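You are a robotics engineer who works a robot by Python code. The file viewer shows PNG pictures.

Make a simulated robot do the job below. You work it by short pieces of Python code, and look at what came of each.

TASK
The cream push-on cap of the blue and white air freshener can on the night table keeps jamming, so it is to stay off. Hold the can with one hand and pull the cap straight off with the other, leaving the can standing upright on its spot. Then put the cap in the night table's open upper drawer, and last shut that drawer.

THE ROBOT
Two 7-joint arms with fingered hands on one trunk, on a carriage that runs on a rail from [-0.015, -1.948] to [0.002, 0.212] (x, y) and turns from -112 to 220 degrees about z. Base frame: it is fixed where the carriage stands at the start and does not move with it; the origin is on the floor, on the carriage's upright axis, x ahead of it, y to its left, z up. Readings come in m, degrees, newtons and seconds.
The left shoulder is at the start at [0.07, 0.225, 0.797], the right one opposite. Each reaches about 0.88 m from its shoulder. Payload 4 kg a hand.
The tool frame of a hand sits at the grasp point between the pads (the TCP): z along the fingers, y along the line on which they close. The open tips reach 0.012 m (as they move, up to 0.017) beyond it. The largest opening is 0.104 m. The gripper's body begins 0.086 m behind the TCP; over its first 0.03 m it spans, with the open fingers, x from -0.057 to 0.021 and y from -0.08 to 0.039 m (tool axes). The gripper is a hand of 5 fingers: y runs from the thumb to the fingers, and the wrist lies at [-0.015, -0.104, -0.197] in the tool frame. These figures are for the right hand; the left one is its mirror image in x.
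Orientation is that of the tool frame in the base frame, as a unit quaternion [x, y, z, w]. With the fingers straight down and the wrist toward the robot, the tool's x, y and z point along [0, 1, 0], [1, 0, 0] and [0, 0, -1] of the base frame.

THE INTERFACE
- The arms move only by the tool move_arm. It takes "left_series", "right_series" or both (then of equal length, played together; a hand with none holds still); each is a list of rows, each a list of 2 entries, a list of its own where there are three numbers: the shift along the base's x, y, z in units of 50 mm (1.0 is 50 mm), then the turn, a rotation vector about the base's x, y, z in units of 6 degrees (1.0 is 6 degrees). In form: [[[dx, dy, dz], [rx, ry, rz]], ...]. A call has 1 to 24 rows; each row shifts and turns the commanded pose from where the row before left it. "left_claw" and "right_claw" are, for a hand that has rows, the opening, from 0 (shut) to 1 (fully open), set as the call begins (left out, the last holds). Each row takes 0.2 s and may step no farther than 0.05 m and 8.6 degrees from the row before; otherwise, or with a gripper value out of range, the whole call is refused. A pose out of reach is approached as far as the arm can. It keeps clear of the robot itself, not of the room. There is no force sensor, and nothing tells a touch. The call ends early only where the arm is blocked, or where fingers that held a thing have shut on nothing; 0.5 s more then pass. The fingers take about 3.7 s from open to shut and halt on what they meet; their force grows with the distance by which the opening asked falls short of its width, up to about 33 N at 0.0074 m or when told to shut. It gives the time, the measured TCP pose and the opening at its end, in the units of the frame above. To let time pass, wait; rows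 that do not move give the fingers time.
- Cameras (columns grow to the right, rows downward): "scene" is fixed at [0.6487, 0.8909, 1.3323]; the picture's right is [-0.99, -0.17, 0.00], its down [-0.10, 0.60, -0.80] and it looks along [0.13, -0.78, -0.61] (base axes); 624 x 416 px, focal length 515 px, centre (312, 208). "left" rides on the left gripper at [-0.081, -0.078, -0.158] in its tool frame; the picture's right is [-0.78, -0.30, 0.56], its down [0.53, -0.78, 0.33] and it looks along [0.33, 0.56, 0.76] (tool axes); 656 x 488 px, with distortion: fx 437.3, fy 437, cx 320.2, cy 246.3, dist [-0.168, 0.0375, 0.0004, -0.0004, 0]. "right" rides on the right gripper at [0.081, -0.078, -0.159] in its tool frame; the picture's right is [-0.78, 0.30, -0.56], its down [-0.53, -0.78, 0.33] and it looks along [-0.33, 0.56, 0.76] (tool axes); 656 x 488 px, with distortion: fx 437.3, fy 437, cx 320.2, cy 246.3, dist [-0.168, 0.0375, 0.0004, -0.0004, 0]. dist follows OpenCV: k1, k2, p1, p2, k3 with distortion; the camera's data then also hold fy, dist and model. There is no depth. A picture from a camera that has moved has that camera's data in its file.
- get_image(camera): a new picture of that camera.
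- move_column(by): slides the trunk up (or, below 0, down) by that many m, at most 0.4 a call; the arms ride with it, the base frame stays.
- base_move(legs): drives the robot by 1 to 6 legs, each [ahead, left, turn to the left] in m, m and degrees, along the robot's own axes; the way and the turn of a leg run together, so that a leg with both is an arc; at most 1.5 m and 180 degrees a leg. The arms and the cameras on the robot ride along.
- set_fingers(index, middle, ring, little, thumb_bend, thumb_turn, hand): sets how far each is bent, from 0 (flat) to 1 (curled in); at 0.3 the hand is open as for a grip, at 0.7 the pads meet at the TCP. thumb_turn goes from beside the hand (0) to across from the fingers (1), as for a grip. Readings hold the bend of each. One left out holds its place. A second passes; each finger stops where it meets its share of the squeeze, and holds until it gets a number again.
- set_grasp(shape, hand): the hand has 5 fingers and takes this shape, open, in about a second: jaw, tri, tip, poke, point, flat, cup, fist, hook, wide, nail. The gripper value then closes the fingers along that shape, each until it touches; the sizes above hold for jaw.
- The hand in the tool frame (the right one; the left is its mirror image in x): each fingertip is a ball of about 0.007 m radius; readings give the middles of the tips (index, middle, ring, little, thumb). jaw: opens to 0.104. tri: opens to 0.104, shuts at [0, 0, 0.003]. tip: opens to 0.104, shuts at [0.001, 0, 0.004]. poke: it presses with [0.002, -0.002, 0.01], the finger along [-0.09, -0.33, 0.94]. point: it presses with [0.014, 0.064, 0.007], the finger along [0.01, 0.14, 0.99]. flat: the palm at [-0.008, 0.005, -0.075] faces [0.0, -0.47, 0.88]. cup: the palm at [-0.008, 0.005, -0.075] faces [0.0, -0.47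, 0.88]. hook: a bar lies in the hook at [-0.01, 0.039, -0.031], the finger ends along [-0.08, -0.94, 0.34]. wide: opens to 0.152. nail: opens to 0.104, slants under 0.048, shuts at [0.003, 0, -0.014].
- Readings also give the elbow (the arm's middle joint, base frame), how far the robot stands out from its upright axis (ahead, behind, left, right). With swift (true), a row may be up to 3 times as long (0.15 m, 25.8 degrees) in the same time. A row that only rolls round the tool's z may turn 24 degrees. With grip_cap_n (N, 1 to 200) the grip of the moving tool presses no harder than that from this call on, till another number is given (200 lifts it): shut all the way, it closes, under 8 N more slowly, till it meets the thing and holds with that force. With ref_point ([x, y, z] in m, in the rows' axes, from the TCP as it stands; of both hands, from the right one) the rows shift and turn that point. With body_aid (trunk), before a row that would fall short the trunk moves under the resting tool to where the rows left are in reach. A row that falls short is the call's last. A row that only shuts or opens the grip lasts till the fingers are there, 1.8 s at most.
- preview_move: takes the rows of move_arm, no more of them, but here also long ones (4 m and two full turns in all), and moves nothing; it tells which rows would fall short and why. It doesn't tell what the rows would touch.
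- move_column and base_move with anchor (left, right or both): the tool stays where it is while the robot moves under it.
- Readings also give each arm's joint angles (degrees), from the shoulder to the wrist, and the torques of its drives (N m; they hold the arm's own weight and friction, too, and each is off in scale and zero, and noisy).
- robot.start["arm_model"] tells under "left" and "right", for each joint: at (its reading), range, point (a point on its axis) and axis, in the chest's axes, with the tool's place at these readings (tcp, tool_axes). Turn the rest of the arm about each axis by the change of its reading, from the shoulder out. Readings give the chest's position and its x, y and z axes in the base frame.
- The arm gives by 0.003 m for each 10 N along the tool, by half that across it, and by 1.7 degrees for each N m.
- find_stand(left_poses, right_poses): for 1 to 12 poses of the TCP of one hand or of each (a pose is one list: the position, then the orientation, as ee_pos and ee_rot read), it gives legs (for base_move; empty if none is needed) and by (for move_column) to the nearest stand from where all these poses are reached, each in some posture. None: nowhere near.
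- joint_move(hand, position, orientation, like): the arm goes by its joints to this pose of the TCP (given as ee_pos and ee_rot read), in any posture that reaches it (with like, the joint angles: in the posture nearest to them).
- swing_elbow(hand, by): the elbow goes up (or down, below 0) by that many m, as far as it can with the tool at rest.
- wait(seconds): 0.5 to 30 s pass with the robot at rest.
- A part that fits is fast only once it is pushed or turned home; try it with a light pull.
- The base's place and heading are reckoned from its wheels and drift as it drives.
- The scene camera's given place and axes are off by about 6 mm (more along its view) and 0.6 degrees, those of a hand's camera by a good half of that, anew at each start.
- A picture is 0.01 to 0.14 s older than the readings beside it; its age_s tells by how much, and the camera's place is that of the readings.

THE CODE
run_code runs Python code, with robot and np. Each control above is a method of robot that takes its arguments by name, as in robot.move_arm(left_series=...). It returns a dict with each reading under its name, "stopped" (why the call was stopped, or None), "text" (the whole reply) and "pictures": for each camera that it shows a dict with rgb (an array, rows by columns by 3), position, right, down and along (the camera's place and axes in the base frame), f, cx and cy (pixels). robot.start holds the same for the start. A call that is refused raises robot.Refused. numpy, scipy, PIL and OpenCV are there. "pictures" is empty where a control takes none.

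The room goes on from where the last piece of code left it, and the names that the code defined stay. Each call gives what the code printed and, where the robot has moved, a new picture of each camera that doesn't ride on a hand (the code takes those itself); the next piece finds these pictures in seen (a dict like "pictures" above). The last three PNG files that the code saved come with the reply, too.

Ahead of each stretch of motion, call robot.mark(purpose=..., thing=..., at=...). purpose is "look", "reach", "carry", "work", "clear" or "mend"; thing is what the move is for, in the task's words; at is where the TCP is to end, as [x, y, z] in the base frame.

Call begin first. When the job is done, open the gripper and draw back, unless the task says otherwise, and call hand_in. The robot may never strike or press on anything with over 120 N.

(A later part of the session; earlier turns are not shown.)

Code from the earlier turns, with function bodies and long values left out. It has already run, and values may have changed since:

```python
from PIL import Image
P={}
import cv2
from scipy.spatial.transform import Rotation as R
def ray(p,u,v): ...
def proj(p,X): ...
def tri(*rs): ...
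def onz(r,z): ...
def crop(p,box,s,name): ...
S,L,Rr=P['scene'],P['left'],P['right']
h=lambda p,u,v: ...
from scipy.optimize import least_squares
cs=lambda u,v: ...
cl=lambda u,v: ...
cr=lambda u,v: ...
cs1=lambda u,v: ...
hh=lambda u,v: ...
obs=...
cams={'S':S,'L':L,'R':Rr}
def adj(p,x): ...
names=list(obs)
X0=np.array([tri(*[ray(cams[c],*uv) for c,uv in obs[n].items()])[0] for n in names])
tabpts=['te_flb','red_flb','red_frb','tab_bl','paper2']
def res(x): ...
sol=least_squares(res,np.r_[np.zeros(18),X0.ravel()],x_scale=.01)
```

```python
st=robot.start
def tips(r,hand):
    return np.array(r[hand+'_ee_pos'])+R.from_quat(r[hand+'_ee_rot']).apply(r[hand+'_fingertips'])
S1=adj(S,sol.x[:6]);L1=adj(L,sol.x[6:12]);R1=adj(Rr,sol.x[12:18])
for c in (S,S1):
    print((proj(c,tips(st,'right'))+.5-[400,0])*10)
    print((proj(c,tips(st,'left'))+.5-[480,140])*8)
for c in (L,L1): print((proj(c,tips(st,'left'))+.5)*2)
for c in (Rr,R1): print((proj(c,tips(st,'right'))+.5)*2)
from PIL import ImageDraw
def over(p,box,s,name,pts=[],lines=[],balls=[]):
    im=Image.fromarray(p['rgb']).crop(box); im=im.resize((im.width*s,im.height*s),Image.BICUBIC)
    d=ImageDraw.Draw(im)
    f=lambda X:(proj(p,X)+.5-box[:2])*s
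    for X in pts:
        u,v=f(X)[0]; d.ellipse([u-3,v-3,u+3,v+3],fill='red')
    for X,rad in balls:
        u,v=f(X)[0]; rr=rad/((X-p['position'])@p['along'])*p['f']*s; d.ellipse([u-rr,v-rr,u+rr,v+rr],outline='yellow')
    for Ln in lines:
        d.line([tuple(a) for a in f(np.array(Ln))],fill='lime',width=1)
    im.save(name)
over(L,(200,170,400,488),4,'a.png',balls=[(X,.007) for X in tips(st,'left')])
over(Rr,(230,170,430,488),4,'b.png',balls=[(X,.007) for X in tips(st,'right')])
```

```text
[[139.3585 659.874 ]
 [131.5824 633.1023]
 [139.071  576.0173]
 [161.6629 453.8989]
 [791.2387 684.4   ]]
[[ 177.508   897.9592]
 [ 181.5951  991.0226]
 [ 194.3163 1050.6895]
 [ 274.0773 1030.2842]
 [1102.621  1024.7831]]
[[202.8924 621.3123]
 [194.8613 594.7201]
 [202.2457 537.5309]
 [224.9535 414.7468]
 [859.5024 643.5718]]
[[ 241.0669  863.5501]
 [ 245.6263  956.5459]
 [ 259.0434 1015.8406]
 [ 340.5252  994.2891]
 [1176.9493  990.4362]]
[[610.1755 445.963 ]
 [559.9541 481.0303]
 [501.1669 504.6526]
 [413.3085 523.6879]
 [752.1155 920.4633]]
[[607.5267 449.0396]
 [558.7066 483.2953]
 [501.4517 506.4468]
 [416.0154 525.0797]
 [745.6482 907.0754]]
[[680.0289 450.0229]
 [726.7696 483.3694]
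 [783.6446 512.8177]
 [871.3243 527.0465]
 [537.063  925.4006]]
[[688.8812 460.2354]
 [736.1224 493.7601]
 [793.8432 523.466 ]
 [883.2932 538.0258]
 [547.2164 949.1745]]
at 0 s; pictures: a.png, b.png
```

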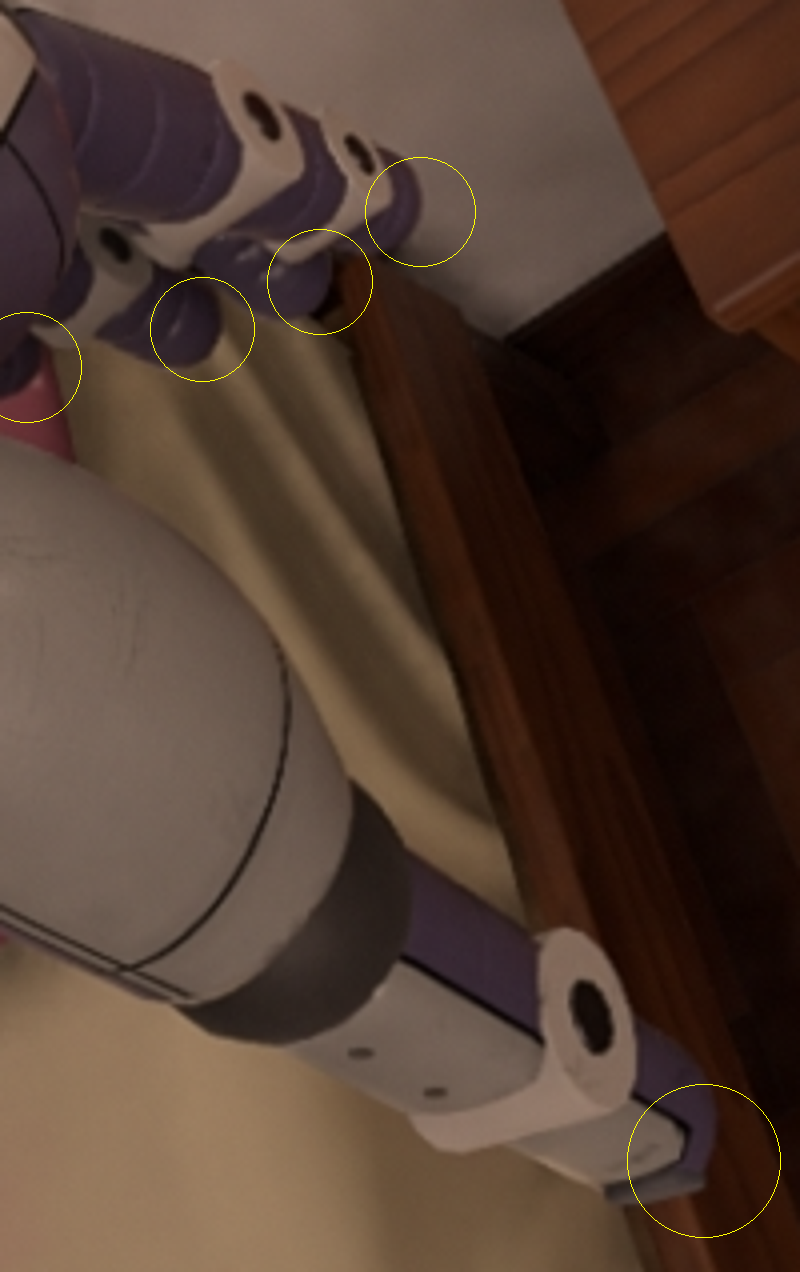

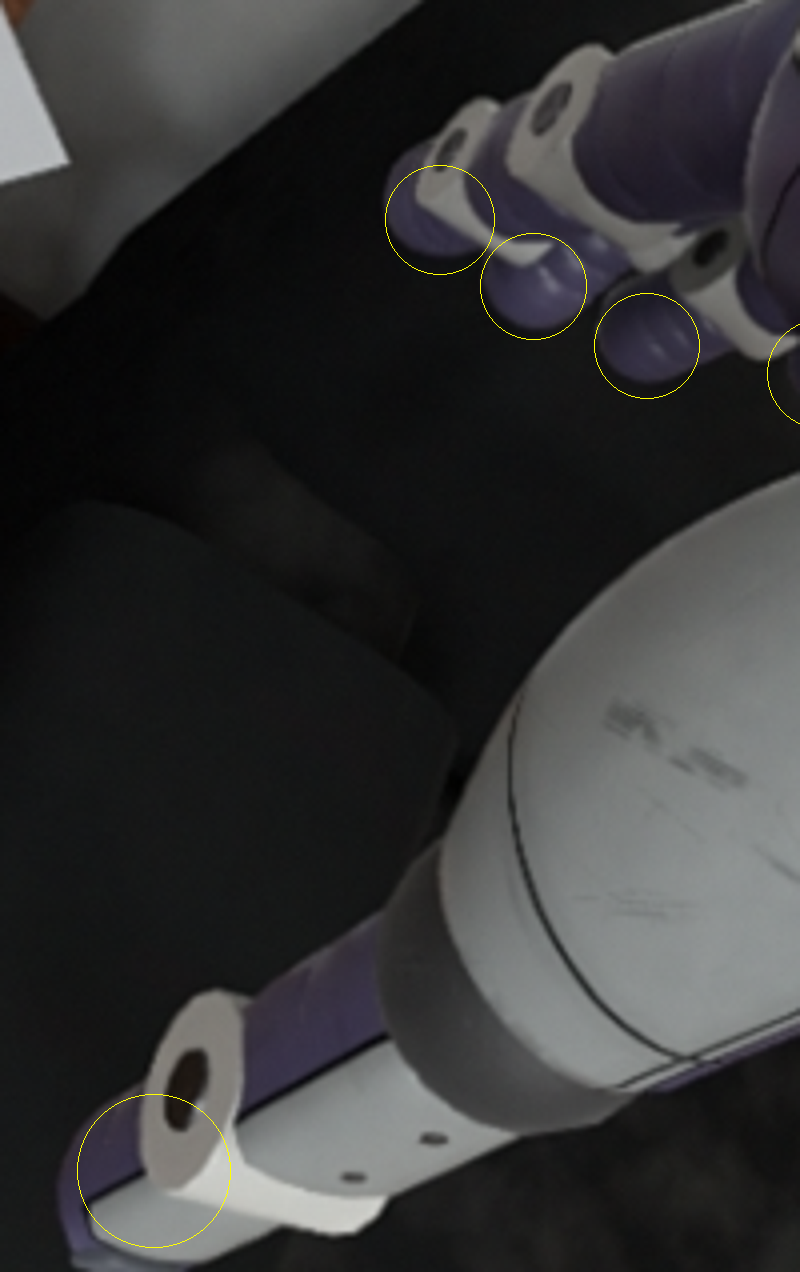

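```python
nomR=np.array([[0.006,0.059,0.003],[-0.011,0.059,0.004],[-0.028,0.06,0],[-0.043,0.057,-0.019],[0,-0.06,0.002]])
tl=tips(st,'left');tr=tips(st,'right')
a=lambda u,v:(200+u/4-.5,170+v/4-.5);b=lambda u,v:(230+u/4-.5,170+v/4-.5)
fixed=[('L',tl[0],a(372,202),2.5),('L',tl[1],a(283,272),2.5),('L',tl[2],a(172,318),2.5),('L',tl[4],a(640,1115),5),
('R',tr[0],b(436,203),2.5),('R',tr[1],b(535,280),2.5),('R',tr[2],b(650,335),2.5),('R',tr[4],b(135,1185),5),
('S',tr[4],(400+84-.5,65-.5),.8),('S',tr[0],(400+18.3-.5,62.5-.5),.8),('S',tl[4],(480+1135/8-.5,140+978/8-.5),1.5),('S',tl[2],(480+220/8-.5,140+1000/8-.5),1.5)]
def res2(x):
    cc={c:adj(cams[c],x[6*i:6*i+6]) for i,c in enumerate('SLR')}
    return np.r_[res(x),np.concatenate([(proj(cc[c],X)[0]-uv)/s for c,X,uv,s in fixed])]
sol=least_squares(res2,sol.x,x_scale=.01)
print(sol.cost,sol.x[:18].reshape(3,6));print(np.round(res2(sol.x)[-24:],1))
for n,X in zip(names,sol.x[18:].reshape(-1,3)):print(n,X)
S1=adj(S,sol.x[:6]);L1=adj(L,sol.x[6:12]);R1=adj(Rr,sol.x[12:18])
zt=np.mean([sol.x[18:].reshape(-1,3)[names.index(n)][2] for n in tabpts]);print(zt)
print('tab fl',onz(ray(L1,*hh(757,494)),zt),'fr',onz(ray(R1,*cr(668,830)),zt),'br',onz(ray(R1,*hh(568,190)),zt))
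print('back edge',onz(ray(S1,*cs1(275,955)),zt),onz(ray(S1,*cs1(497,585)),zt))
print('can base front',onz(ray(S1,*cs1(335,970)),zt),'ctr',onz(ray(S1,*cs1(353,908)),zt))
print('bottle base ctr',onz(ray(S1,*cs1(730,1005)),zt),onz(ray(L1,*hh(760,175)),zt))
```

```text
33.1554561887653 [[-0.0025  0.004  -0.0034  0.0019 -0.0075  0.0079]
 [-0.0074 -0.0049  0.003  -0.0032 -0.0002 -0.0041]
 [ 0.0011 -0.0019 -0.0039 -0.0018 -0.0012 -0.0004]]
[ 1.1  0.3  0.4  0.2  0.2  0.2  0.3 -0.2  0.5  0.4  0.1 -0.4  0.1  0.1
  0.7 -0.3 -0.  -0.4  0.2  0.   0.8  0.2  0.7  0.5]
te_flower [0.7283 0.1511 0.6776]
fos_flower [0.8045 0.1227 0.674 ]
te_flt [0.6964 0.1708 0.6777]
te_blt [0.7651 0.16   0.6766]
te_frt [0.6889 0.1228 0.6777]
te_brt [0.7575 0.1128 0.6778]
te_flb [0.696  0.171  0.6249]
fos_flt [0.7727 0.1538 0.6722]
fos_blt [0.8415 0.1471 0.6731]
paper1 [ 0.8289 -0.0665  0.6254]
paper2 [0.6884 0.003  0.6237]
coin1 [0.6625 0.2951 0.4419]
coin5 [0.5384 0.0767 0.4399]
menta [0.6228 0.2253 0.4613]
para_o [0.5926 0.0876 0.4639]
lora_fr [0.6663 0.1549 0.463 ]
lora_br [0.7101 0.1528 0.4647]
lora_fl [0.6888 0.2026 0.464 ]
pill [0.6672 0.1063 0.4465]
pinkpill [0.7115 0.0771 0.4478]
red_flb [0.8817 0.3114 0.6234]
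red_flt [0.8813 0.3109 0.6634]
red_frt [0.865  0.2405 0.6653]
red_frb [0.8657 0.2405 0.6246]
tab_bl [1.0745 0.4949 0.6226]
0.6238495871424858
tab fl [0.6762 0.4953 0.6238] fr [ 0.6736 -0.0242  0.6238] br [ 1.0692 -0.0268  0.6238]
back edge [1.0731 0.3827 0.6238] [1.0716 0.1917 0.6238]
can base front [1.0497 0.3852 0.6238] ctr [1.0556 0.3585 0.6238]
bottle base ctr [0.9109 0.3762 0.6238] [0.9274 0.3754 0.6238]
at 0 s; pictures: none, as the robot has not moved
```

```python
def circ(x,y,z,r,n=120):
    t=np.linspace(0,2*np.pi,n);return np.c_[x+r*np.cos(t),y+r*np.sin(t),np.full(n,z)]
def dside(rr,x,y,r):
    o,d=rr;n=np.array([-d[1],d[0]]);n/=np.linalg.norm(n);return abs(n@(np.array([x,y])-o[:2]))-r
def dcirc(rr,x,y,z,r):
    X=onz(rr,z);return np.hypot(X[0]-x,X[1]-y)-r
q=lambda u,v:ray(S1,*cs1(u,v))
def fc(p):
    x,y,r,z1,z2,rc=p
    return [dside(q(*uv),x,y,r) for uv in[(172,640),(215,765),(270,925),(350,580),(385,700),(432,880)]]+[dcirc(q(*uv),x,y,zt,r) for uv in[(300,963),(335,970),(380,962),(420,935)]]+[dcirc(q(*uv),x,y,z1,rc) for uv in[(190,627),(230,634),(280,622),(325,592)]]+[dcirc(q(*uv),x,y,z2,rc-.001) for uv in[(240,389),(180,400),(140,427),(290,400),(200,500),(260,482),(145,492)]]+[dside(q(*uv),x,y,rc) for uv in[(122,480),(160,598),(312,440),(340,548)]]
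c=least_squares(fc,[1.05,.36,.027,.78,.83,.027]);print(c.x,c.fun);can=c.x
def fb(p):
    x,y,r,z1,z2,rc=p
    return [dside(q(*uv),x,y,r) for uv in[(492,545),(550,780),(605,1010),(800,540),(830,790),(855,990)]]+[dcirc(q(*uv),x,y,zt,r-.003) for uv in[(660,1088),(720,1100),(790,1082)]]+[dcirc(q(*uv),x,y,z1,rc) for uv in[(520,402),(590,416),(680,395)]]+[dcirc(q(*uv),x,y,z2,rc-.001) for uv in[(600,118),(500,148),(449,210),(560,270),(670,248),(726,180)]]+[dside(ray(L1,*hh(*uv)),x,y,r) for uv in[(538,0),(700,186),(698,0),(800,138)]]
c=least_squares(fb,[.92,.375,.04,.9,.96,.035]);print(c.x,c.fun);bot=c.x
over(S1,(70,140,290,400),5,'a.png',lines=[circ(*can[:2],zt,can[2]),circ(*can[:2],can[3],can[5]),circ(*can[:2],can[4],can[5]),circ(*bot[:2],zt,bot[2]),circ(*bot[:2],bot[3],bot[5]),circ(*bot[:2],bot[4],bot[5])])
over(L1,(240,0,500,200),5,'b.png',lines=[circ(*can[:2],zt,can[2]),circ(*can[:2],zt+.05,can[5]),circ(*bot[:2],zt,bot[2])])
```

```text
[1.0542 0.3581 0.0278 0.7831 0.8356 0.0275] [ 0.0004  0.0006  0.0008 -0.0003 -0.0001 -0.0014 -0.     -0.0003  0.0002
  0.0002 -0.0002  0.0004 -0.0001 -0.0002  0.0001  0.0003 -0.0009  0.0011
  0.0001  0.0006 -0.0008 -0.0007  0.0001  0.0006 -0.0002]
[0.9088 0.3757 0.0412 0.9097 0.9548 0.0365] [ 0.0017  0.0011  0.0009  0.0013 -0.0002 -0.0014  0.0011  0.0003  0.0004
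 -0.0009  0.0003  0.0003  0.001  -0.0009 -0.001  -0.001   0.0011  0.001
 -0.0024 -0.0009 -0.0025  0.0008]
at 0 s; pictures: a.png, b.png
```

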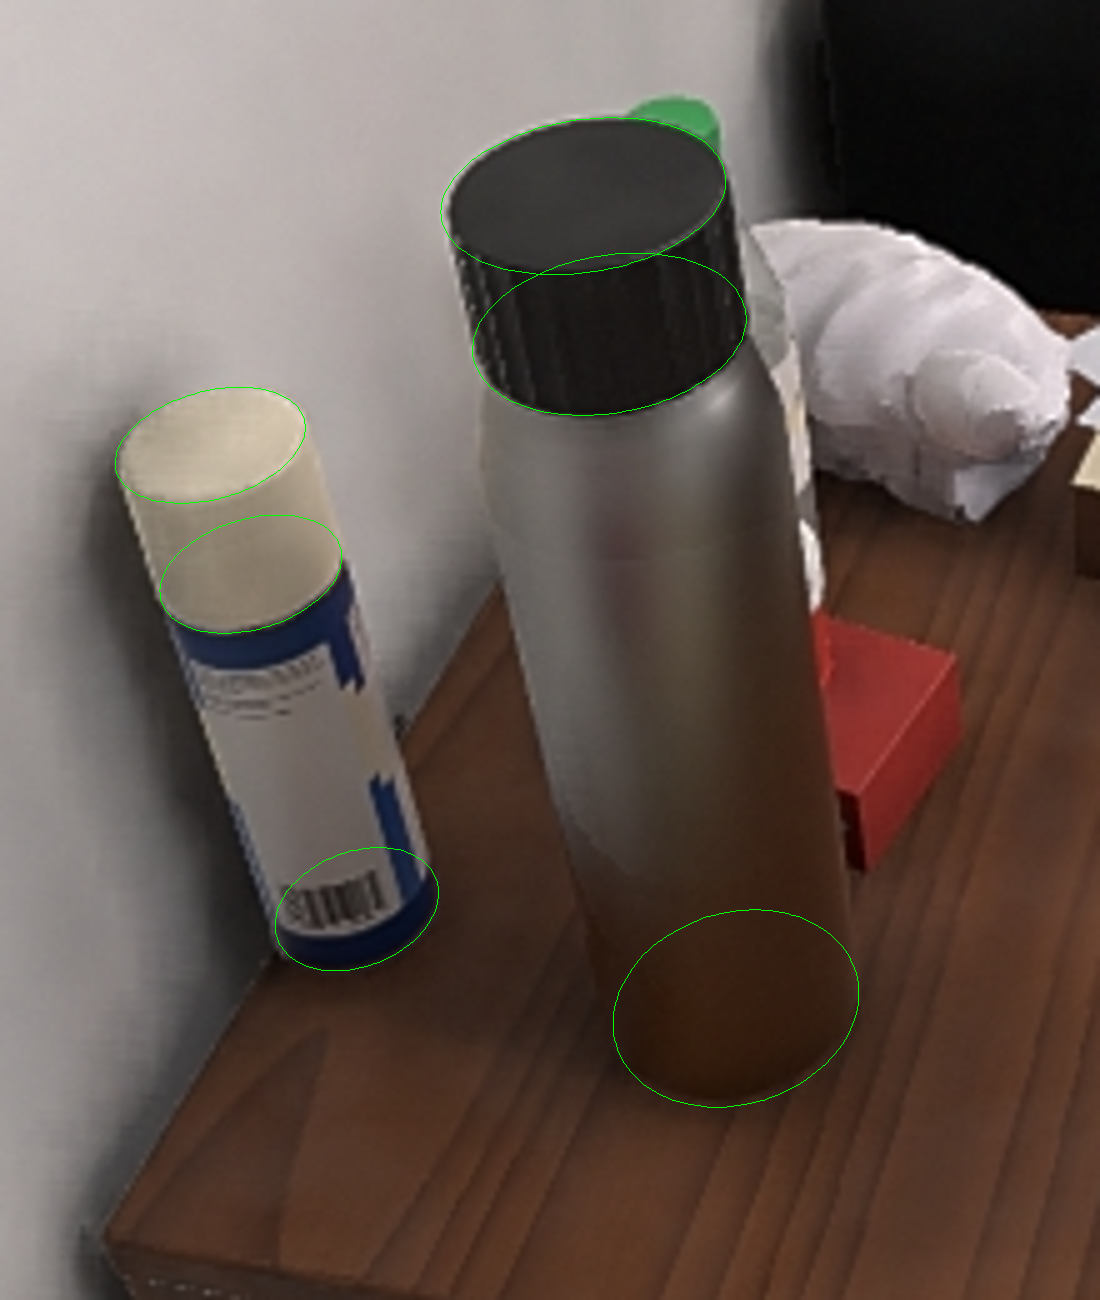

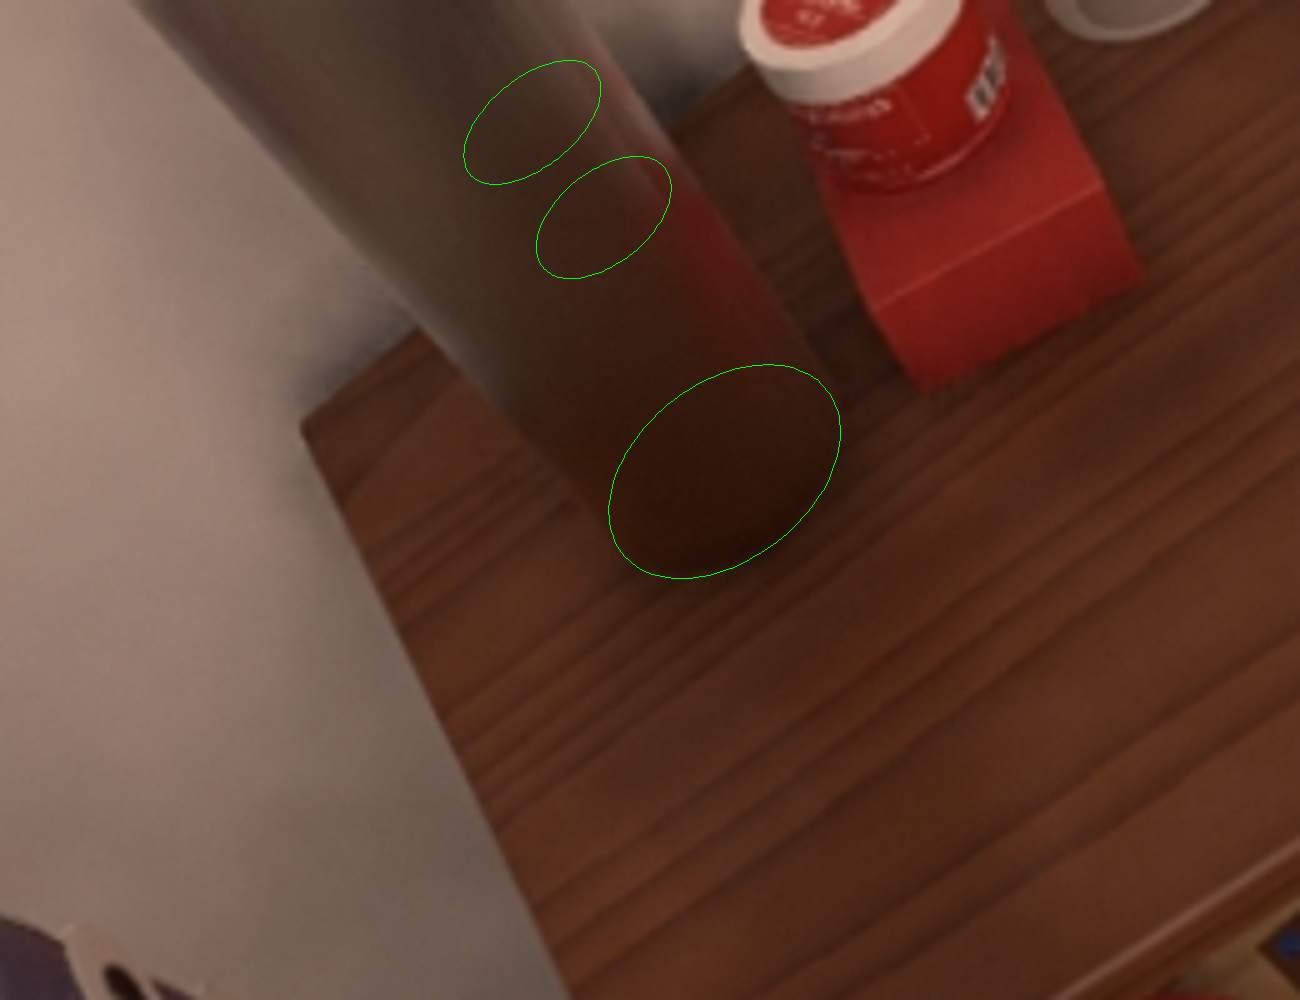

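```python
def cropg(p,box,s,name,g=.5):
    a=(255*(p['rgb']/255.)**g).astype(np.uint8)
    im=Image.fromarray(a).crop(box); im=im.resize((im.width*s,im.height*s),Image.BICUBIC); im.save(name)
cropg(L,(290,190,450,320),8,'a.png',.45)
cropg(Rr,(160,190,290,300),8,'b.png',.45)
cropg(Rr,(0,0,300,150),4,'c.png',.7)
```

```text
at 0 s; pictures: a.png, b.png, c.png
```

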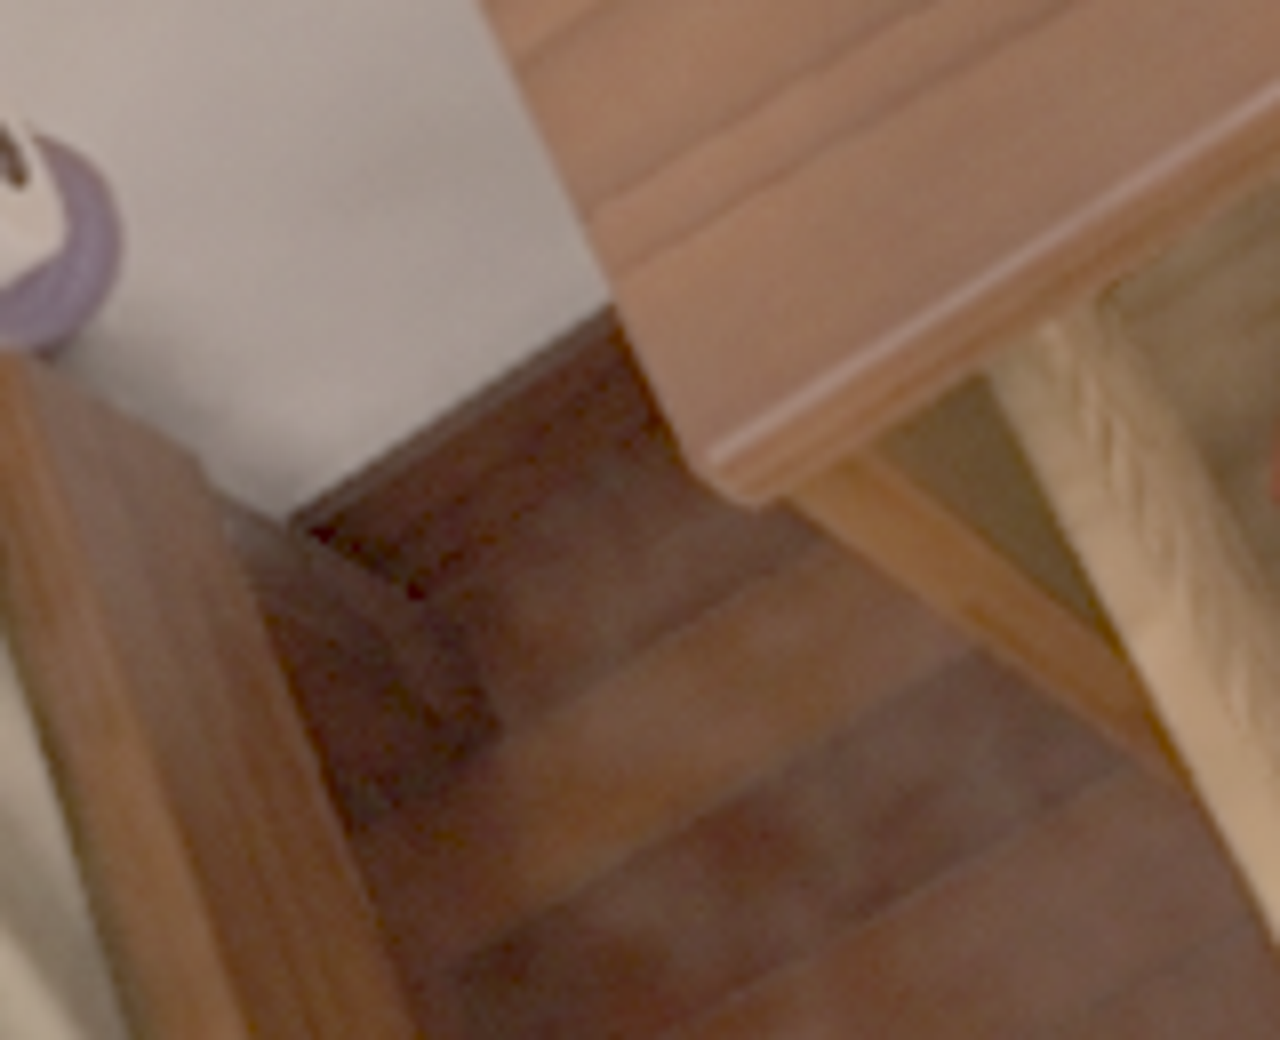

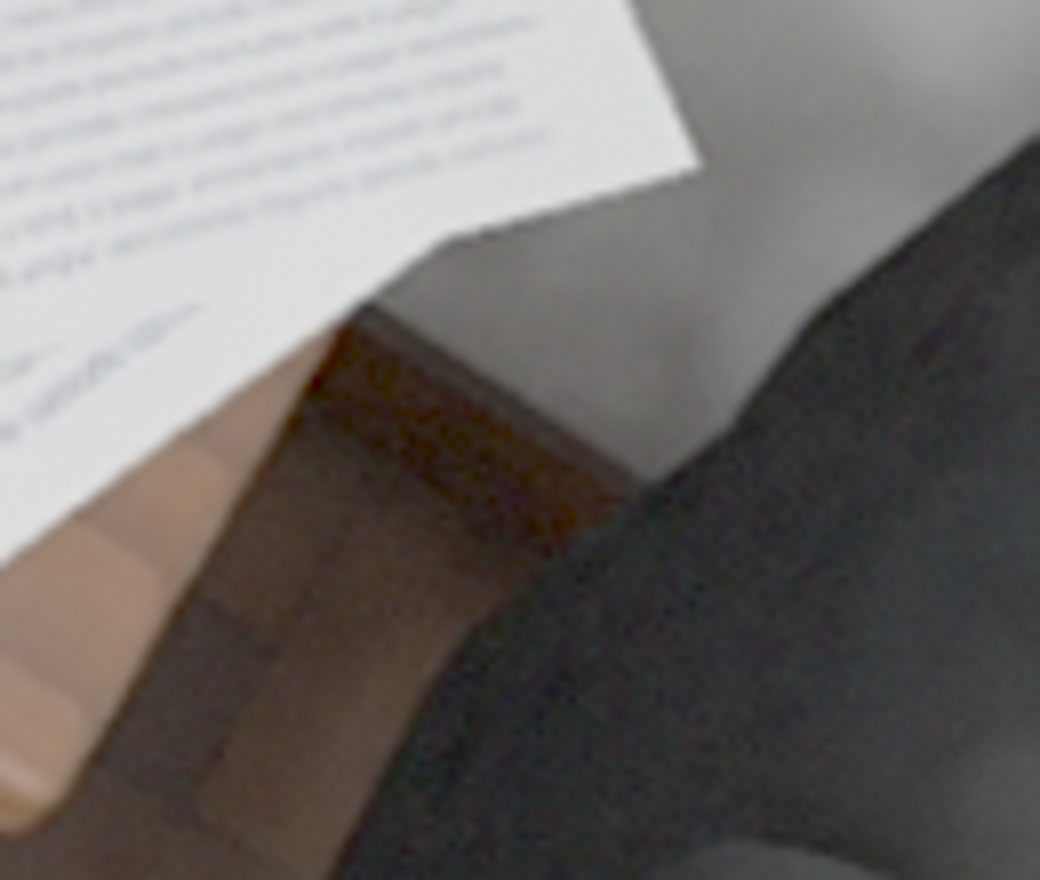

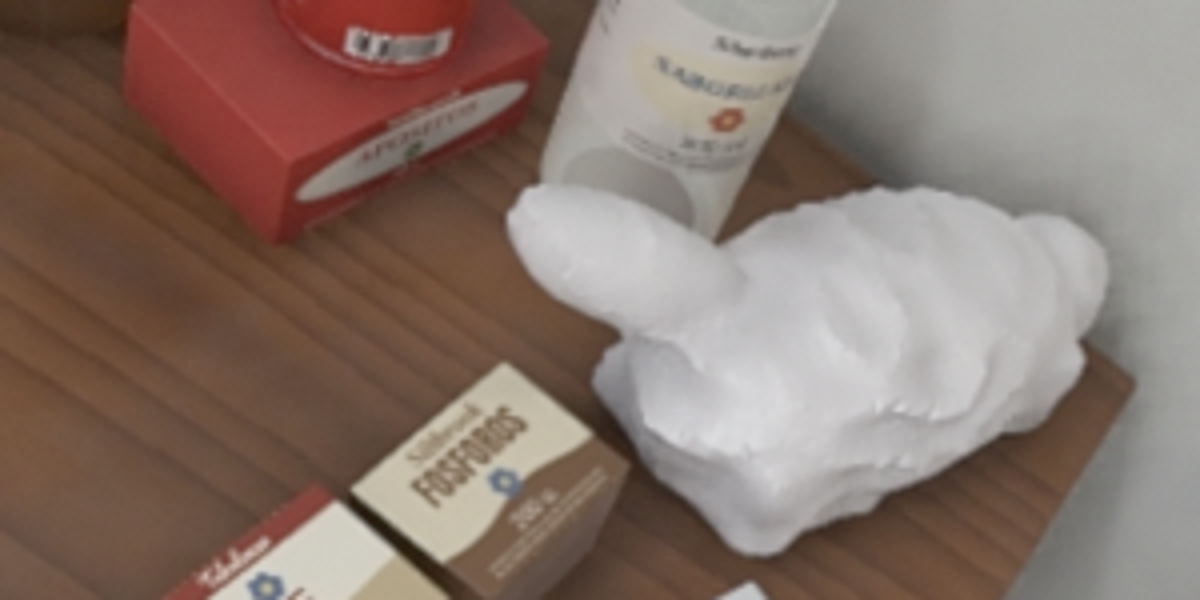

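```python
ra=lambda u,v:ray(L1,290+u/8-.5,190+v/8-.5); rb=lambda u,v:ray(R1,160+u/8-.5,190+v/8-.5); rc=lambda u,v:ray(R1,u/4-.5,v/4-.5)
def onx(r,x):
    o,d=r;return o+d*(x-o[0])/d[0]
print('floor line',onz(ra(425,600),0),onz(ra(660,425),0),onz(rb(320,400),0),onz(rb(545,555),0))
for x in(1.07,1.08,1.09):
    t=onx(ra(460,430),x);t2=onx(rb(490,410),x);print(x,t,onz(ra(450,410),t[2]),t2,onz(rb(505,390),t2[2]))
# wardrobe/wall edge in scene
for uv in[(593,5),(594,60)]:
    print([onx(ray(S1,*hh(*uv)),x) for x in(1.09,1.1)])
rl=lambda u,v:ray(L1,240+u/5-.5,v/5-.5)
def fg(p):
    x,y,r=p
    return [dside(rc(*uv),x,y,r) for uv in[(597,0),(545,150),(838,0),(722,230)]]+[dcirc(rl(*uv),x,y,zt,r-.002) for uv in[(1055,15),(1115,42),(1185,22)]]+[dside(q(*uv),x,y,r) for uv in[(800,370),(815,490)]]
c=least_squares(fg,[.97,.17,.03]);print('green',c.x,c.fun);grn=c.x
o,d=q(672,118);t=(grn[1]-o[1])/d[1];print('green top',o+t*d)
o,d=q(785,290);t=(grn[1]-o[1])/d[1];print('green shoulder',o+t*d)
def fj(p):
    x,y,r=p
    return [dcirc(rc(*uv),x,y,.664,r) for uv in[(283,20),(330,62),(400,76),(455,50)]]+[dcirc(rl(*uv),x,y,.664,r) for uv in[(835,175),(900,190),(970,155),(1008,100)]]
c=least_squares(fj,[.93,.26,.03]);print('jar',c.x,c.fun);jar=c.x
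o,d=rl(835,-5);t=(jar[0]-o[0])/d[0];print('jar top',o+t*d)
print('box',onz(rc(550,42),.664),onz(rc(290,160),.664))
print('ear',tri(rc(530,205),q(1010,420)),'back',tri(rc(900,200),q(830,228)))
print('bunny foot',onz(rc(760,555),zt),onz(rc(595,380),zt),onz(rc(1060,420),zt))
# drawer
print('drawer panel right end',tri(ray(S1,*cs(962,297)),ray(R1,*cr(240,1412))),tri(ray(S1,*cs(925,294)),ray(R1,*cr(266,1363))))
print('handle end',tri(ray(S1,*cs(987,385)),ray(R1,*cr(143,1435))))
print('side top',tri(ray(S1,*cs(893,377)),ray(R1,*cr(183,1278))))
cropg(L,(400,220,656,400),5,'a.png',.7)
```

```text
floor line [1.0791 0.7948 0.    ] [1.0867 0.6766 0.    ] [ 1.0847 -0.1056  0.    ] [ 1.0805 -0.2042  0.    ]
1.07 [1.07   0.7184 0.0984] [1.0799 0.7189 0.0984] [ 1.07   -0.1465  0.0867] [ 1.0797 -0.1477  0.0867]
1.08 [1.08   0.7235 0.0838] [1.0901 0.724  0.0838] [ 1.08   -0.1495  0.069 ] [ 1.0899 -0.1508  0.069 ]
1.09 [1.09   0.7286 0.0692] [1.1002 0.7291 0.0692] [ 1.09   -0.1525  0.0513] [ 1.1001 -0.1538  0.0513]
[array([ 1.09  , -1.1896,  0.74  ]), array([ 1.1   , -1.2366,  0.7267])]
[array([ 1.09  , -1.1856,  0.6322]), array([ 1.1   , -1.2325,  0.6165])]
green [0.9779 0.1691 0.0344] [ 0.0014  0.0001 -0.0007 -0.0001  0.0004 -0.0018 -0.0016  0.0013  0.0009]
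green top [0.9747 0.1691 0.8421]
green shoulder [0.9411 0.1691 0.7708]
jar [0.9389 0.2647 0.0296] [ 0.0009  0.0004 -0.0006  0.0001  0.     -0.0008 -0.0005  0.0004]
jar top [0.9389 0.2674 0.7182]
box [0.9778 0.2175 0.664 ] [0.8659 0.2418 0.664 ]
ear (array([0.8607, 0.1629, 0.7155]), [0.0004, 0.0004]) back (array([0.9516, 0.0796, 0.7308]), [0.0056, 0.0056])
bunny foot [0.8754 0.0527 0.6238] [0.8969 0.1336 0.6238] [ 1.0208 -0.0093  0.6238]
drawer panel right end (array([ 0.4819, -0.0019,  0.5921]), [0.0015, 0.0015]) (array([ 0.4966, -0.0019,  0.5914]), [0.0006, 0.0006])
handle end (array([0.4661, 0.016 , 0.5585]), [0.001, 0.001])
side top (array([0.5076, 0.0276, 0.5673]), [0.0005, 0.0005])
at 0 s; pictures: a.png
```

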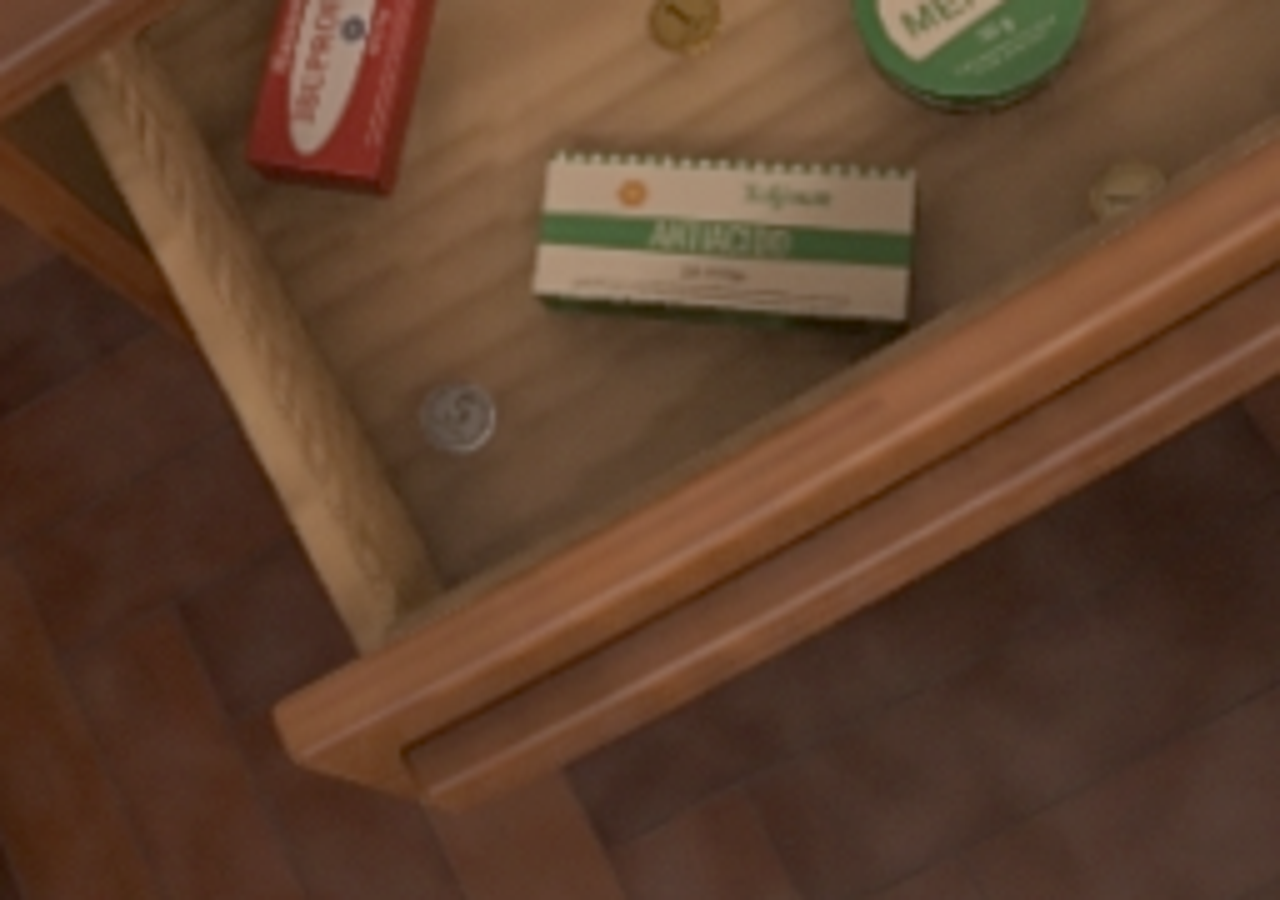

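```python
def totool(r,hand,X): return R.from_quat(r[hand+'_ee_rot']).inv().apply(np.array(X)-r[hand+'_ee_pos'])
sa=lambda u,v:ray(S1,400+u/10-.5,v/10-.5); sb=lambda u,v:ray(S1,480+u/8-.5,140+v/8-.5)
def ony(r,y):
    o,d=r;return o+d*(y-o[1])/d[1]
for n,s_,r_ in[('iDIP',(228,557),(452,148)),('iPIP',(294,432),(551,108)),('tIP',(836,549),(186,1090))]:
    X,e=tri(sa(*s_),ray(R1,*b(*r_)));print(n,totool(st,'right',X),e)
for n,uv,x in[('mPIP',(188,362),-.002),('mDIP',(157,516),-.003),('iMCP',(400,185),.016),('back1',(400,45),-.005),('palm1',(560,215),.02),('palm2',(900,90),.02),('tbase',(770,110),0),('tbaseL',(682,170),0),('tbaseR',(860,170),0),('tMCP',(800,365),0)]:
    print(n,totool(st,'right',ony(sa(*uv),-.0504+x)))
for n,uv,x in[('lPIP',(547,852),.056),('lDIP',(410,938),.052),('rPIP',(363,785),.039),('mPIP',(260,697),.02),('lMCP',(775,635),.052),('rMCP',(645,540),.034),('back',(1150,70),-.005),('back',(600,245),-.005),('side',(1150,600),.057)]:
    print(n,totool(st,'left',ony(sb(*uv),.4471+x)))
crop(S,(420,0,624,120),6,'a.png')
AM=st['arm_model']
def fk(hand,qd):
    m=AM[hand];pts=np.array(m['point']);ax=np.array(m['axis']);Rm=np.eye(3);t=np.zeros(3);out=[];axs=[]
    for i in range(7):
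        p=Rm@pts[i]+t;a_=Rm@ax[i];a_/=np.linalg.norm(a_);out.append(p);axs.append(a_)
        Ri=R.from_rotvec(a_*np.radians(qd[i]-m['at'][i])).as_matrix()
        Rm=Ri@Rm;t=Ri@(t-p)+p
    return np.array(out),Rm@np.array(m['tcp'])+t,Rm@np.array(m['tool_axes']).T,np.array(axs)
for e in(2,10,20,30,40,50,60):
    qd=list(AM['left']['at']);qd[3]=e;p=fk('left',qd)[0];print(e,np.linalg.norm(p[5]-p[1]))
```

```text
iDIP [ 0.0147  0.0518 -0.014 ] [0.0, 0.0]
iPIP [ 0.0167  0.0429 -0.0378] [0.0003, 0.0003]
tIP [ 0.0106 -0.0543 -0.02  ] [0.0002, 0.0002]
mPIP [-0.0021  0.0626 -0.0433]
mDIP [-0.003   0.0649 -0.0144]
iMCP [ 0.0159  0.0306 -0.0816]
back1 [-0.0051  0.0327 -0.0989]
palm1 [ 0.0199  0.0034 -0.079 ]
palm2 [ 0.0199 -0.0485 -0.1019]
tbase [-0.0001 -0.0305 -0.0921]
tbaseL [-0.0001 -0.0176 -0.0814]
tbaseR [-0.0001 -0.0473 -0.0827]
tMCP [-0.0001 -0.0434 -0.0488]
lPIP [ 0.056   0.0396 -0.0538]
lDIP [ 0.052   0.0498 -0.035 ]
rPIP [ 0.039   0.0562 -0.0473]
mPIP [ 0.02    0.0652 -0.0444]
lMCP [ 0.052   0.0227 -0.0851]
rMCP [ 0.034   0.0327 -0.0837]
back [-0.005  -0.0176 -0.1286]
back [-0.005   0.0346 -0.0991]
side [ 0.057  -0.0106 -0.0983]
2 0.6605416361931368
10 0.6609228261786677
20 0.6568766599172136
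30 0.6478359328506655
40 0.6338696495661564
50 0.6150844325656478
60 0.5916237424881091
at 0 s; pictures: a.png
```

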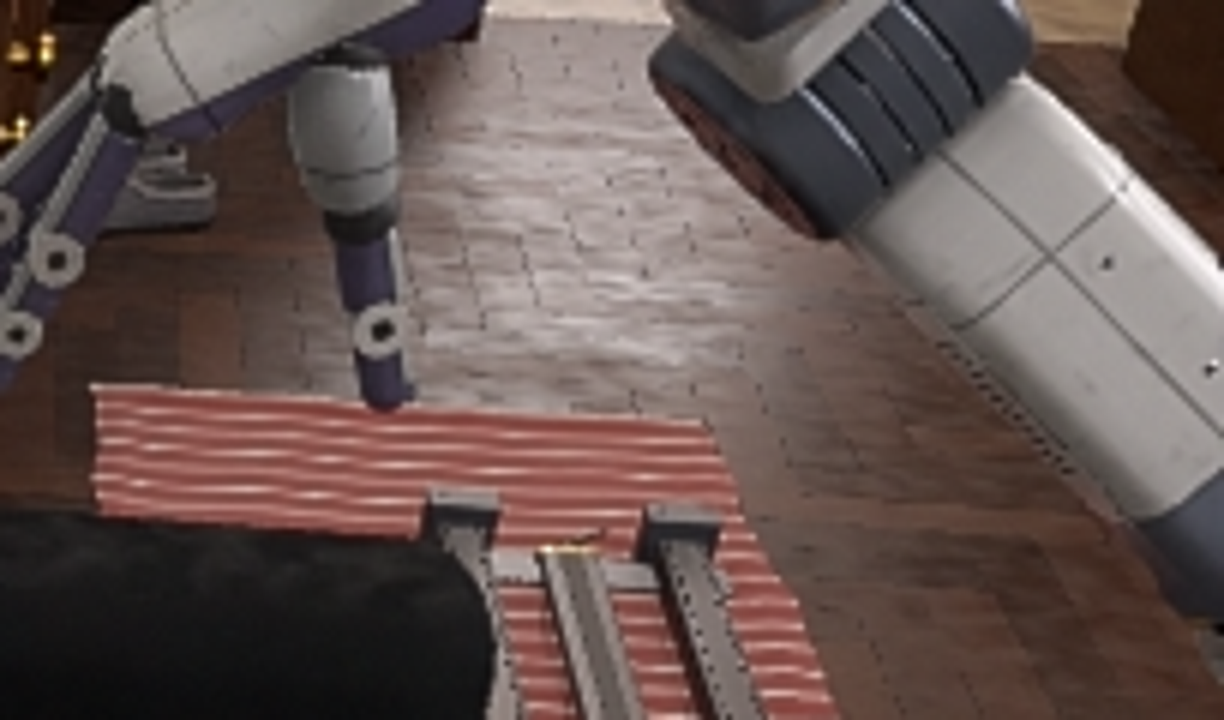

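```python
def handmodel(hand,gap):
    d=(.104-gap)/2;B=[]
    def chain(ps,rs,tag):
        for i in range(len(ps)-1):
            for t in np.linspace(0,1,4): B.append((*(np.array(ps[i])*(1-t)+np.array(ps[i+1])*t),rs[i]*(1-t)+rs[i+1]*t,tag))
    fr=[.012,.0105,.009,.0075]
    chain([(.008,.026,-.083),(.007,.043-.35*d,-.038),(.006,.052-.7*d,-.013),(.006,.059-d,.005)],fr,0)
    chain([(-.011,.03,-.085),(-.011,.063-.35*d,-.043),(-.011,.065-.7*d,-.013),(-.011,.059-d,.006)],fr,0)
    chain([(-.03,.028,-.083),(-.03,.056-.35*d,-.047),(-.029,.061-.7*d,-.018),(-.028,.06-d,.002)],fr,0)
    chain([(-.047,.018,-.083),(-.047,.04-.35*d,-.054),(-.045,.05-.7*d,-.033),(-.043,.057-d,-.015)],fr,0)
    chain([(0,-.031,-.092),(0,-.043+.4*d,-.049),(0,-.054+.75*d,-.019),(0,-.06+d,.005)],[.017,.014,.0105,.008],1)
    for x in(.006,-.01,-.026,-.042): chain([(x,.022,-.09),(x,-.02,-.108),(x,-.06,-.128)],[.016,.018,.019],2)
    chain([(-.015,-.068,-.149),(-.015,-.104,-.197)],[.04,.05],3)
    B.append((.081,-.078,-.159,.025,4))
    B=np.array(B)
    if hand=='left':B[:,0]*=-1
    return B
def dcyl(X,x,y,r,z1,z0=0):
    a=np.hypot(X[:,0]-x,X[:,1]-y)-r;b_=np.maximum(X[:,2]-z1,z0-X[:,2])
    return np.where((a<0)&(b_<0),np.maximum(a,b_),np.hypot(np.maximum(a,0),np.maximum(b_,0)))
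def dbox(X,lo,hi):
    d=np.maximum(np.array(lo)-X,X-np.array(hi));return np.linalg.norm(np.maximum(d,0),axis=1)+np.minimum(d.max(1),0)
WALL=1.092
OB={'steel':lambda X:np.minimum(dcyl(X,bot[0],bot[1],.0415,.9),dcyl(X,bot[0],bot[1],.037,.956)),
'jar':lambda X:dcyl(X,jar[0],jar[1],.032,.72),'green':lambda X:np.minimum(dcyl(X,grn[0],grn[1],.035,.795),dcyl(X,grn[0],grn[1],.02,.846)),
'wall':lambda X:WALL-X[:,0],'bunny':lambda X:np.minimum(dbox(X,[.85,-.01,.6],[1.05,.14,.745]),dcyl(X,.865,.15,.03,.73)),
'table':lambda X:dbox(X,[.674,-.025,0],[1.073,.496,zt]),'boxes':lambda X:np.minimum(dbox(X,[.688,.1,.6],[.845,.172,.679]),dbox(X,[.865,.217,.6],[.994,.312,.665]))}
def clear(hand,p,Rm,gap,sh=None):
    B=handmodel(hand,gap);X=B[:,:3]@Rm.T+p;rad=B[:,3];tag=B[:,4]
    if sh is not None:
        w=X[-2];F=np.array([w+(sh-w)*t for t in np.linspace(0,.5,10)]);X=np.r_[X,F];rad=np.r_[rad,np.full(10,.05)];tag=np.r_[tag,np.full(10,5)]
    o={}
    for n,f in OB.items():
        d=f(X)-rad;o[n]=(round(float(d.min()),3),int(tag[d.argmin()]))
    return o
def Rg(hand,phi,th,roll=0):
    R0=np.array([[0,0,1],[0,-1,0],[1,0,0]],float).T if hand=='right' else np.array([[0,0,-1],[0,1,0],[1,0,0]],float).T
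    return R.from_euler('ZYX',[phi,th,roll],degrees=True).as_matrix()@R0
def wrist(hand,p,Rm): return p+Rm@np.array([-.015 if hand=='right' else .015,-.104,-.197])
AX=np.array([.002,.212])
for hand in('left','right'):
  for th in(0,10,20,30,40,50):
    for phi in (range(0,40,5) if hand=='left' else range(35,75,5)):
        Rm=Rg(hand,phi,th);p=np.array([can[0],can[1],.76]);w=wrist(hand,p,Rm)
        u=(w[:2]-AX);D=np.linalg.norm(u);sh=np.r_[AX+u/D*.2356,w[2]]
        c=clear(hand,p,Rm,.075,sh);m=min(v[0] for v in c.values())
        if D-.2356<.675 and m>-.012:print(hand,th,phi,round(D-.2356,3),m,{k:v for k,v in c.items() if v[0]<.03})
```

```text
left 10 5 0.63 -0.011 {'steel': (-0.011, 2), 'jar': (0.002, 2), 'wall': (0.021, 1), 'bunny': (0.026, 3)}
left 10 10 0.641 -0.009 {'steel': (-0.009, 2), 'jar': (0.001, 2), 'green': (0.027, 3), 'wall': (0.017, 1), 'bunny': (0.015, 3)}
left 10 15 0.654 -0.006 {'steel': (-0.006, 2), 'jar': (0.0, 2), 'green': (0.01, 3), 'wall': (0.013, 1), 'bunny': (0.007, 5)}
left 10 20 0.668 -0.008 {'steel': (-0.001, 2), 'jar': (0.0, 2), 'green': (-0.008, 3), 'wall': (0.01, 1), 'bunny': (0.001, 5)}
left 20 10 0.647 -0.011 {'steel': (-0.011, 2), 'jar': (0.022, 2), 'green': (0.025, 3), 'wall': (0.017, 1)}
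left 20 15 0.66 -0.008 {'steel': (-0.008, 2), 'jar': (0.021, 2), 'green': (0.008, 3), 'wall': (0.014, 1)}
left 20 20 0.674 -0.009 {'steel': (-0.003, 2), 'jar': (0.02, 2), 'green': (-0.009, 3), 'wall': (0.01, 1)}
left 30 10 0.659 -0.011 {'steel': (-0.011, 2), 'green': (0.028, 3), 'wall': (0.018, 1)}
left 30 15 0.671 -0.008 {'steel': (-0.008, 2), 'green': (0.011, 3), 'wall': (0.014, 1)}
left 40 5 0.666 -0.01 {'steel': (-0.01, 2), 'wall': (0.022, 1)}
right 10 45 0.608 -0.006 {'steel': (-0.006, 3), 'jar': (-0.0, 2), 'wall': (-0.005, 0)}
right 10 50 0.613 -0.008 {'steel': (0.007, 3), 'jar': (-0.001, 2), 'wall': (-0.008, 0)}
right 10 55 0.62 -0.01 {'steel': (0.02, 3), 'jar': (-0.0, 2), 'wall': (-0.01, 0)}
right 10 60 0.629 -0.011 {'jar': (0.0, 2), 'wall': (-0.011, 0), 'bunny': (0.028, 3)}
right 20 50 0.617 -0.008 {'steel': (-0.005, 4), 'jar': (0.019, 2), 'wall': (-0.008, 0)}
right 20 55 0.624 -0.01 {'steel': (0.007, 4), 'jar': (0.02, 2), 'wall': (-0.01, 0)}
right 30 55 0.631 -0.01 {'steel': (-0.005, 4), 'wall': (-0.01, 0)}
right 40 55 0.642 -0.011 {'steel': (-0.011, 4), 'wall': (-0.011, 0)}
at 0 s; pictures: none, as the robot has not moved
```

```python
out=[]
for hand in('left',):
 for yc in(.01,.02,.025,.03):
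  for zc in (0,):
   for roll in(-10,0,10):
    best=[]
    for th in range(5,45,5):
     for phi in np.arange(-5,25,2.):
        Rm=Rg(hand,phi,th,roll);p=np.array([can[0],can[1],.762])-Rm@[0,yc,zc];w=wrist(hand,p,Rm)
        u=(w[:2]-AX);D=np.linalg.norm(u);sh=np.r_[AX+u/D*.2356,w[2]]
        c=clear(hand,p,Rm,.104,sh);m=min(v[0] for v in c.values())
        if D-.2356<.65:best.append((m,th,phi,round(D-.2356,3),{k:v for k,v in c.items() if v[0]<.03}))
    best.sort(key=lambda a:-a[0]);print(yc,roll,best[0]);print('      ',best[1])
```

```text
0.01 -10 (0.002, 10, np.float64(11.0), np.float64(0.649), {'steel': (0.002, 2), 'jar': (0.008, 2), 'green': (0.014, 3), 'wall': (0.01, 1), 'bunny': (0.027, 5)})
       (-0.0, 5, np.float64(7.0), np.float64(0.636), {'steel': (-0.0, 2), 'jar': (-0.0, 2), 'green': (0.029, 3), 'wall': (0.015, 1), 'bunny': (0.018, 3)})
0.01 0 (-0.003, 10, np.float64(11.0), np.float64(0.645), {'steel': (-0.003, 2), 'jar': (0.002, 2), 'green': (0.017, 3), 'wall': (0.012, 1), 'bunny': (0.01, 3)})
       (-0.004, 10, np.float64(9.0), np.float64(0.64), {'steel': (-0.004, 2), 'jar': (0.002, 2), 'green': (0.024, 3), 'wall': (0.014, 1), 'bunny': (0.013, 3)})
0.01 10 (-0.007, 10, np.float64(9.0), np.float64(0.636), {'steel': (-0.007, 2), 'jar': (-0.007, 2), 'green': (0.029, 3), 'wall': (0.016, 1), 'bunny': (0.001, 3)})
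       (-0.007, 10, np.float64(11.0), np.float64(0.641), {'steel': (-0.006, 2), 'jar': (-0.007, 2), 'green': (0.022, 3), 'wall': (0.014, 1), 'bunny': (-0.003, 3)})
0.02 -10 (0.006, 10, np.float64(9.0), np.float64(0.646), {'steel': (0.006, 2), 'jar': (0.009, 2), 'green': (0.014, 3), 'wall': (0.01, 1), 'bunny': (0.028, 3)})
       (0.005, 15, np.float64(9.0), np.float64(0.65), {'steel': (0.005, 2), 'jar': (0.018, 2), 'green': (0.014, 3), 'wall': (0.009, 1)})
0.02 0 (0.002, 10, np.float64(11.0), np.float64(0.647), {'steel': (0.004, 2), 'jar': (0.002, 2), 'green': (0.01, 3), 'wall': (0.01, 1), 'bunny': (0.006, 5)})
       (0.002, 15, np.float64(11.0), np.float64(0.65), {'steel': (0.002, 2), 'jar': (0.011, 2), 'green': (0.008, 3), 'wall': (0.01, 1), 'bunny': (0.022, 5)})
0.02 10 (-0.0, 15, np.float64(13.0), np.float64(0.649), {'steel': (-0.0, 2), 'jar': (0.003, 2), 'green': (0.008, 3), 'wall': (0.011, 1), 'bunny': (0.002, 5)})
       (-0.002, 15, np.float64(11.0), np.float64(0.643), {'steel': (-0.002, 2), 'jar': (0.003, 2), 'green': (0.015, 3), 'wall': (0.014, 1), 'bunny': (0.004, 3)})
0.025 -10 (0.009, 10, np.float64(9.0), np.float64(0.647), {'steel': (0.01, 2), 'jar': (0.009, 2), 'green': (0.011, 3), 'wall': (0.009, 1), 'bunny': (0.027, 5)})
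       (0.007, 10, np.float64(7.0), np.float64(0.641), {'steel': (0.007, 2), 'jar': (0.01, 2), 'green': (0.018, 3), 'wall': (0.012, 1), 'bunny': (0.029, 3)})
0.025 0 (0.003, 15, np.float64(9.0), np.float64(0.645), {'steel': (0.003, 2), 'jar': (0.011, 2), 'green': (0.012, 3), 'wall': (0.012, 1), 'bunny': (0.022, 3)})
       (0.003, 20, np.float64(9.0), np.float64(0.649), {'steel': (0.003, 2), 'jar': (0.021, 2), 'green': (0.011, 3), 'wall': (0.012, 1)})
0.025 10 (0.001, 15, np.float64(11.0), np.float64(0.644), {'steel': (0.001, 2), 'jar': (0.002, 2), 'green': (0.012, 3), 'wall': (0.013, 1), 'bunny': (0.001, 3)})
       (-0.0, 20, np.float64(11.0), np.float64(0.646), {'steel': (-0.0, 2), 'jar': (0.014, 2), 'green': (0.01, 3), 'wall': (0.014, 1), 'bunny': (0.018, 5)})
0.03 -10 (0.01, 15, np.float64(7.0), np.float64(0.646), {'steel': (0.01, 2), 'jar': (0.018, 2), 'green': (0.013, 3), 'wall': (0.01, 1)})
       (0.009, 10, np.float64(7.0), np.float64(0.642), {'steel': (0.011, 2), 'jar': (0.009, 2), 'green': (0.014, 3), 'wall': (0.011, 1), 'bunny': (0.028, 3)})
0.03 0 (0.007, 15, np.float64(9.0), np.float64(0.646), {'steel': (0.007, 2), 'jar': (0.011, 2), 'green': (0.009, 3), 'wall': (0.011, 1), 'bunny': (0.021, 3)})
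       (0.006, 20, np.float64(9.0), np.float64(0.65), {'steel': (0.006, 2), 'jar': (0.021, 2), 'green': (0.008, 3), 'wall': (0.011, 1)})
0.03 10 (0.003, 20, np.float64(11.0), np.float64(0.647), {'steel': (0.003, 2), 'jar': (0.013, 2), 'green': (0.007, 3), 'wall': (0.014, 1), 'bunny': (0.016, 5)})
       (0.001, 15, np.float64(9.0), np.float64(0.639), {'steel': (0.002, 2), 'jar': (0.001, 2), 'green': (0.015, 3), 'wall': (0.015, 1), 'bunny': (0.001, 3)})
at 0 s; pictures: none, as the robot has not moved
```

```python
def pose(p,Rm): return [float(v) for v in np.r_[p,R.from_matrix(Rm).as_quat()]]
for phi,th,yc in[(9,15,.028),(5,15,.028),(0,20,0),(-10,20,0)]:
    Rm=Rg('left',phi,th);p=np.array([can[0],can[1],.76])-Rm@[0,yc,0.002]
    r=robot.find_stand(left_poses=[pose(p,Rm),pose(p+[-.02,-.01,.11],Rm)])
    print(phi,th,yc,wrist('left',p,Rm),{k:v for k,v in r.items() if k in('legs','by','text')})
```

```text
9 15 0.028 [0.8811 0.197  0.797 ] {'text': 'legs: None\nby: None', 'legs': None, 'by': None}
5 15 0.028 [0.8703 0.2095 0.797 ] {'text': 'legs: None\nby: None', 'legs': None, 'by': None}
0 20 0 [0.862  0.2541 0.814 ] {'text': 'legs: None\nby: None', 'legs': None, 'by': None}
-10 20 0 [0.8469 0.289  0.814 ] {'text': 'legs: [[0.0017, 0.2122, 0.0], [0.0, 0.0, -60.0]]\nby: 0.0', 'legs': [[0.0017, 0.2122, 0.0], [0.0, 0.0, -60.0]], 'by': 0.0}
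at 0 s; pictures: scene
```

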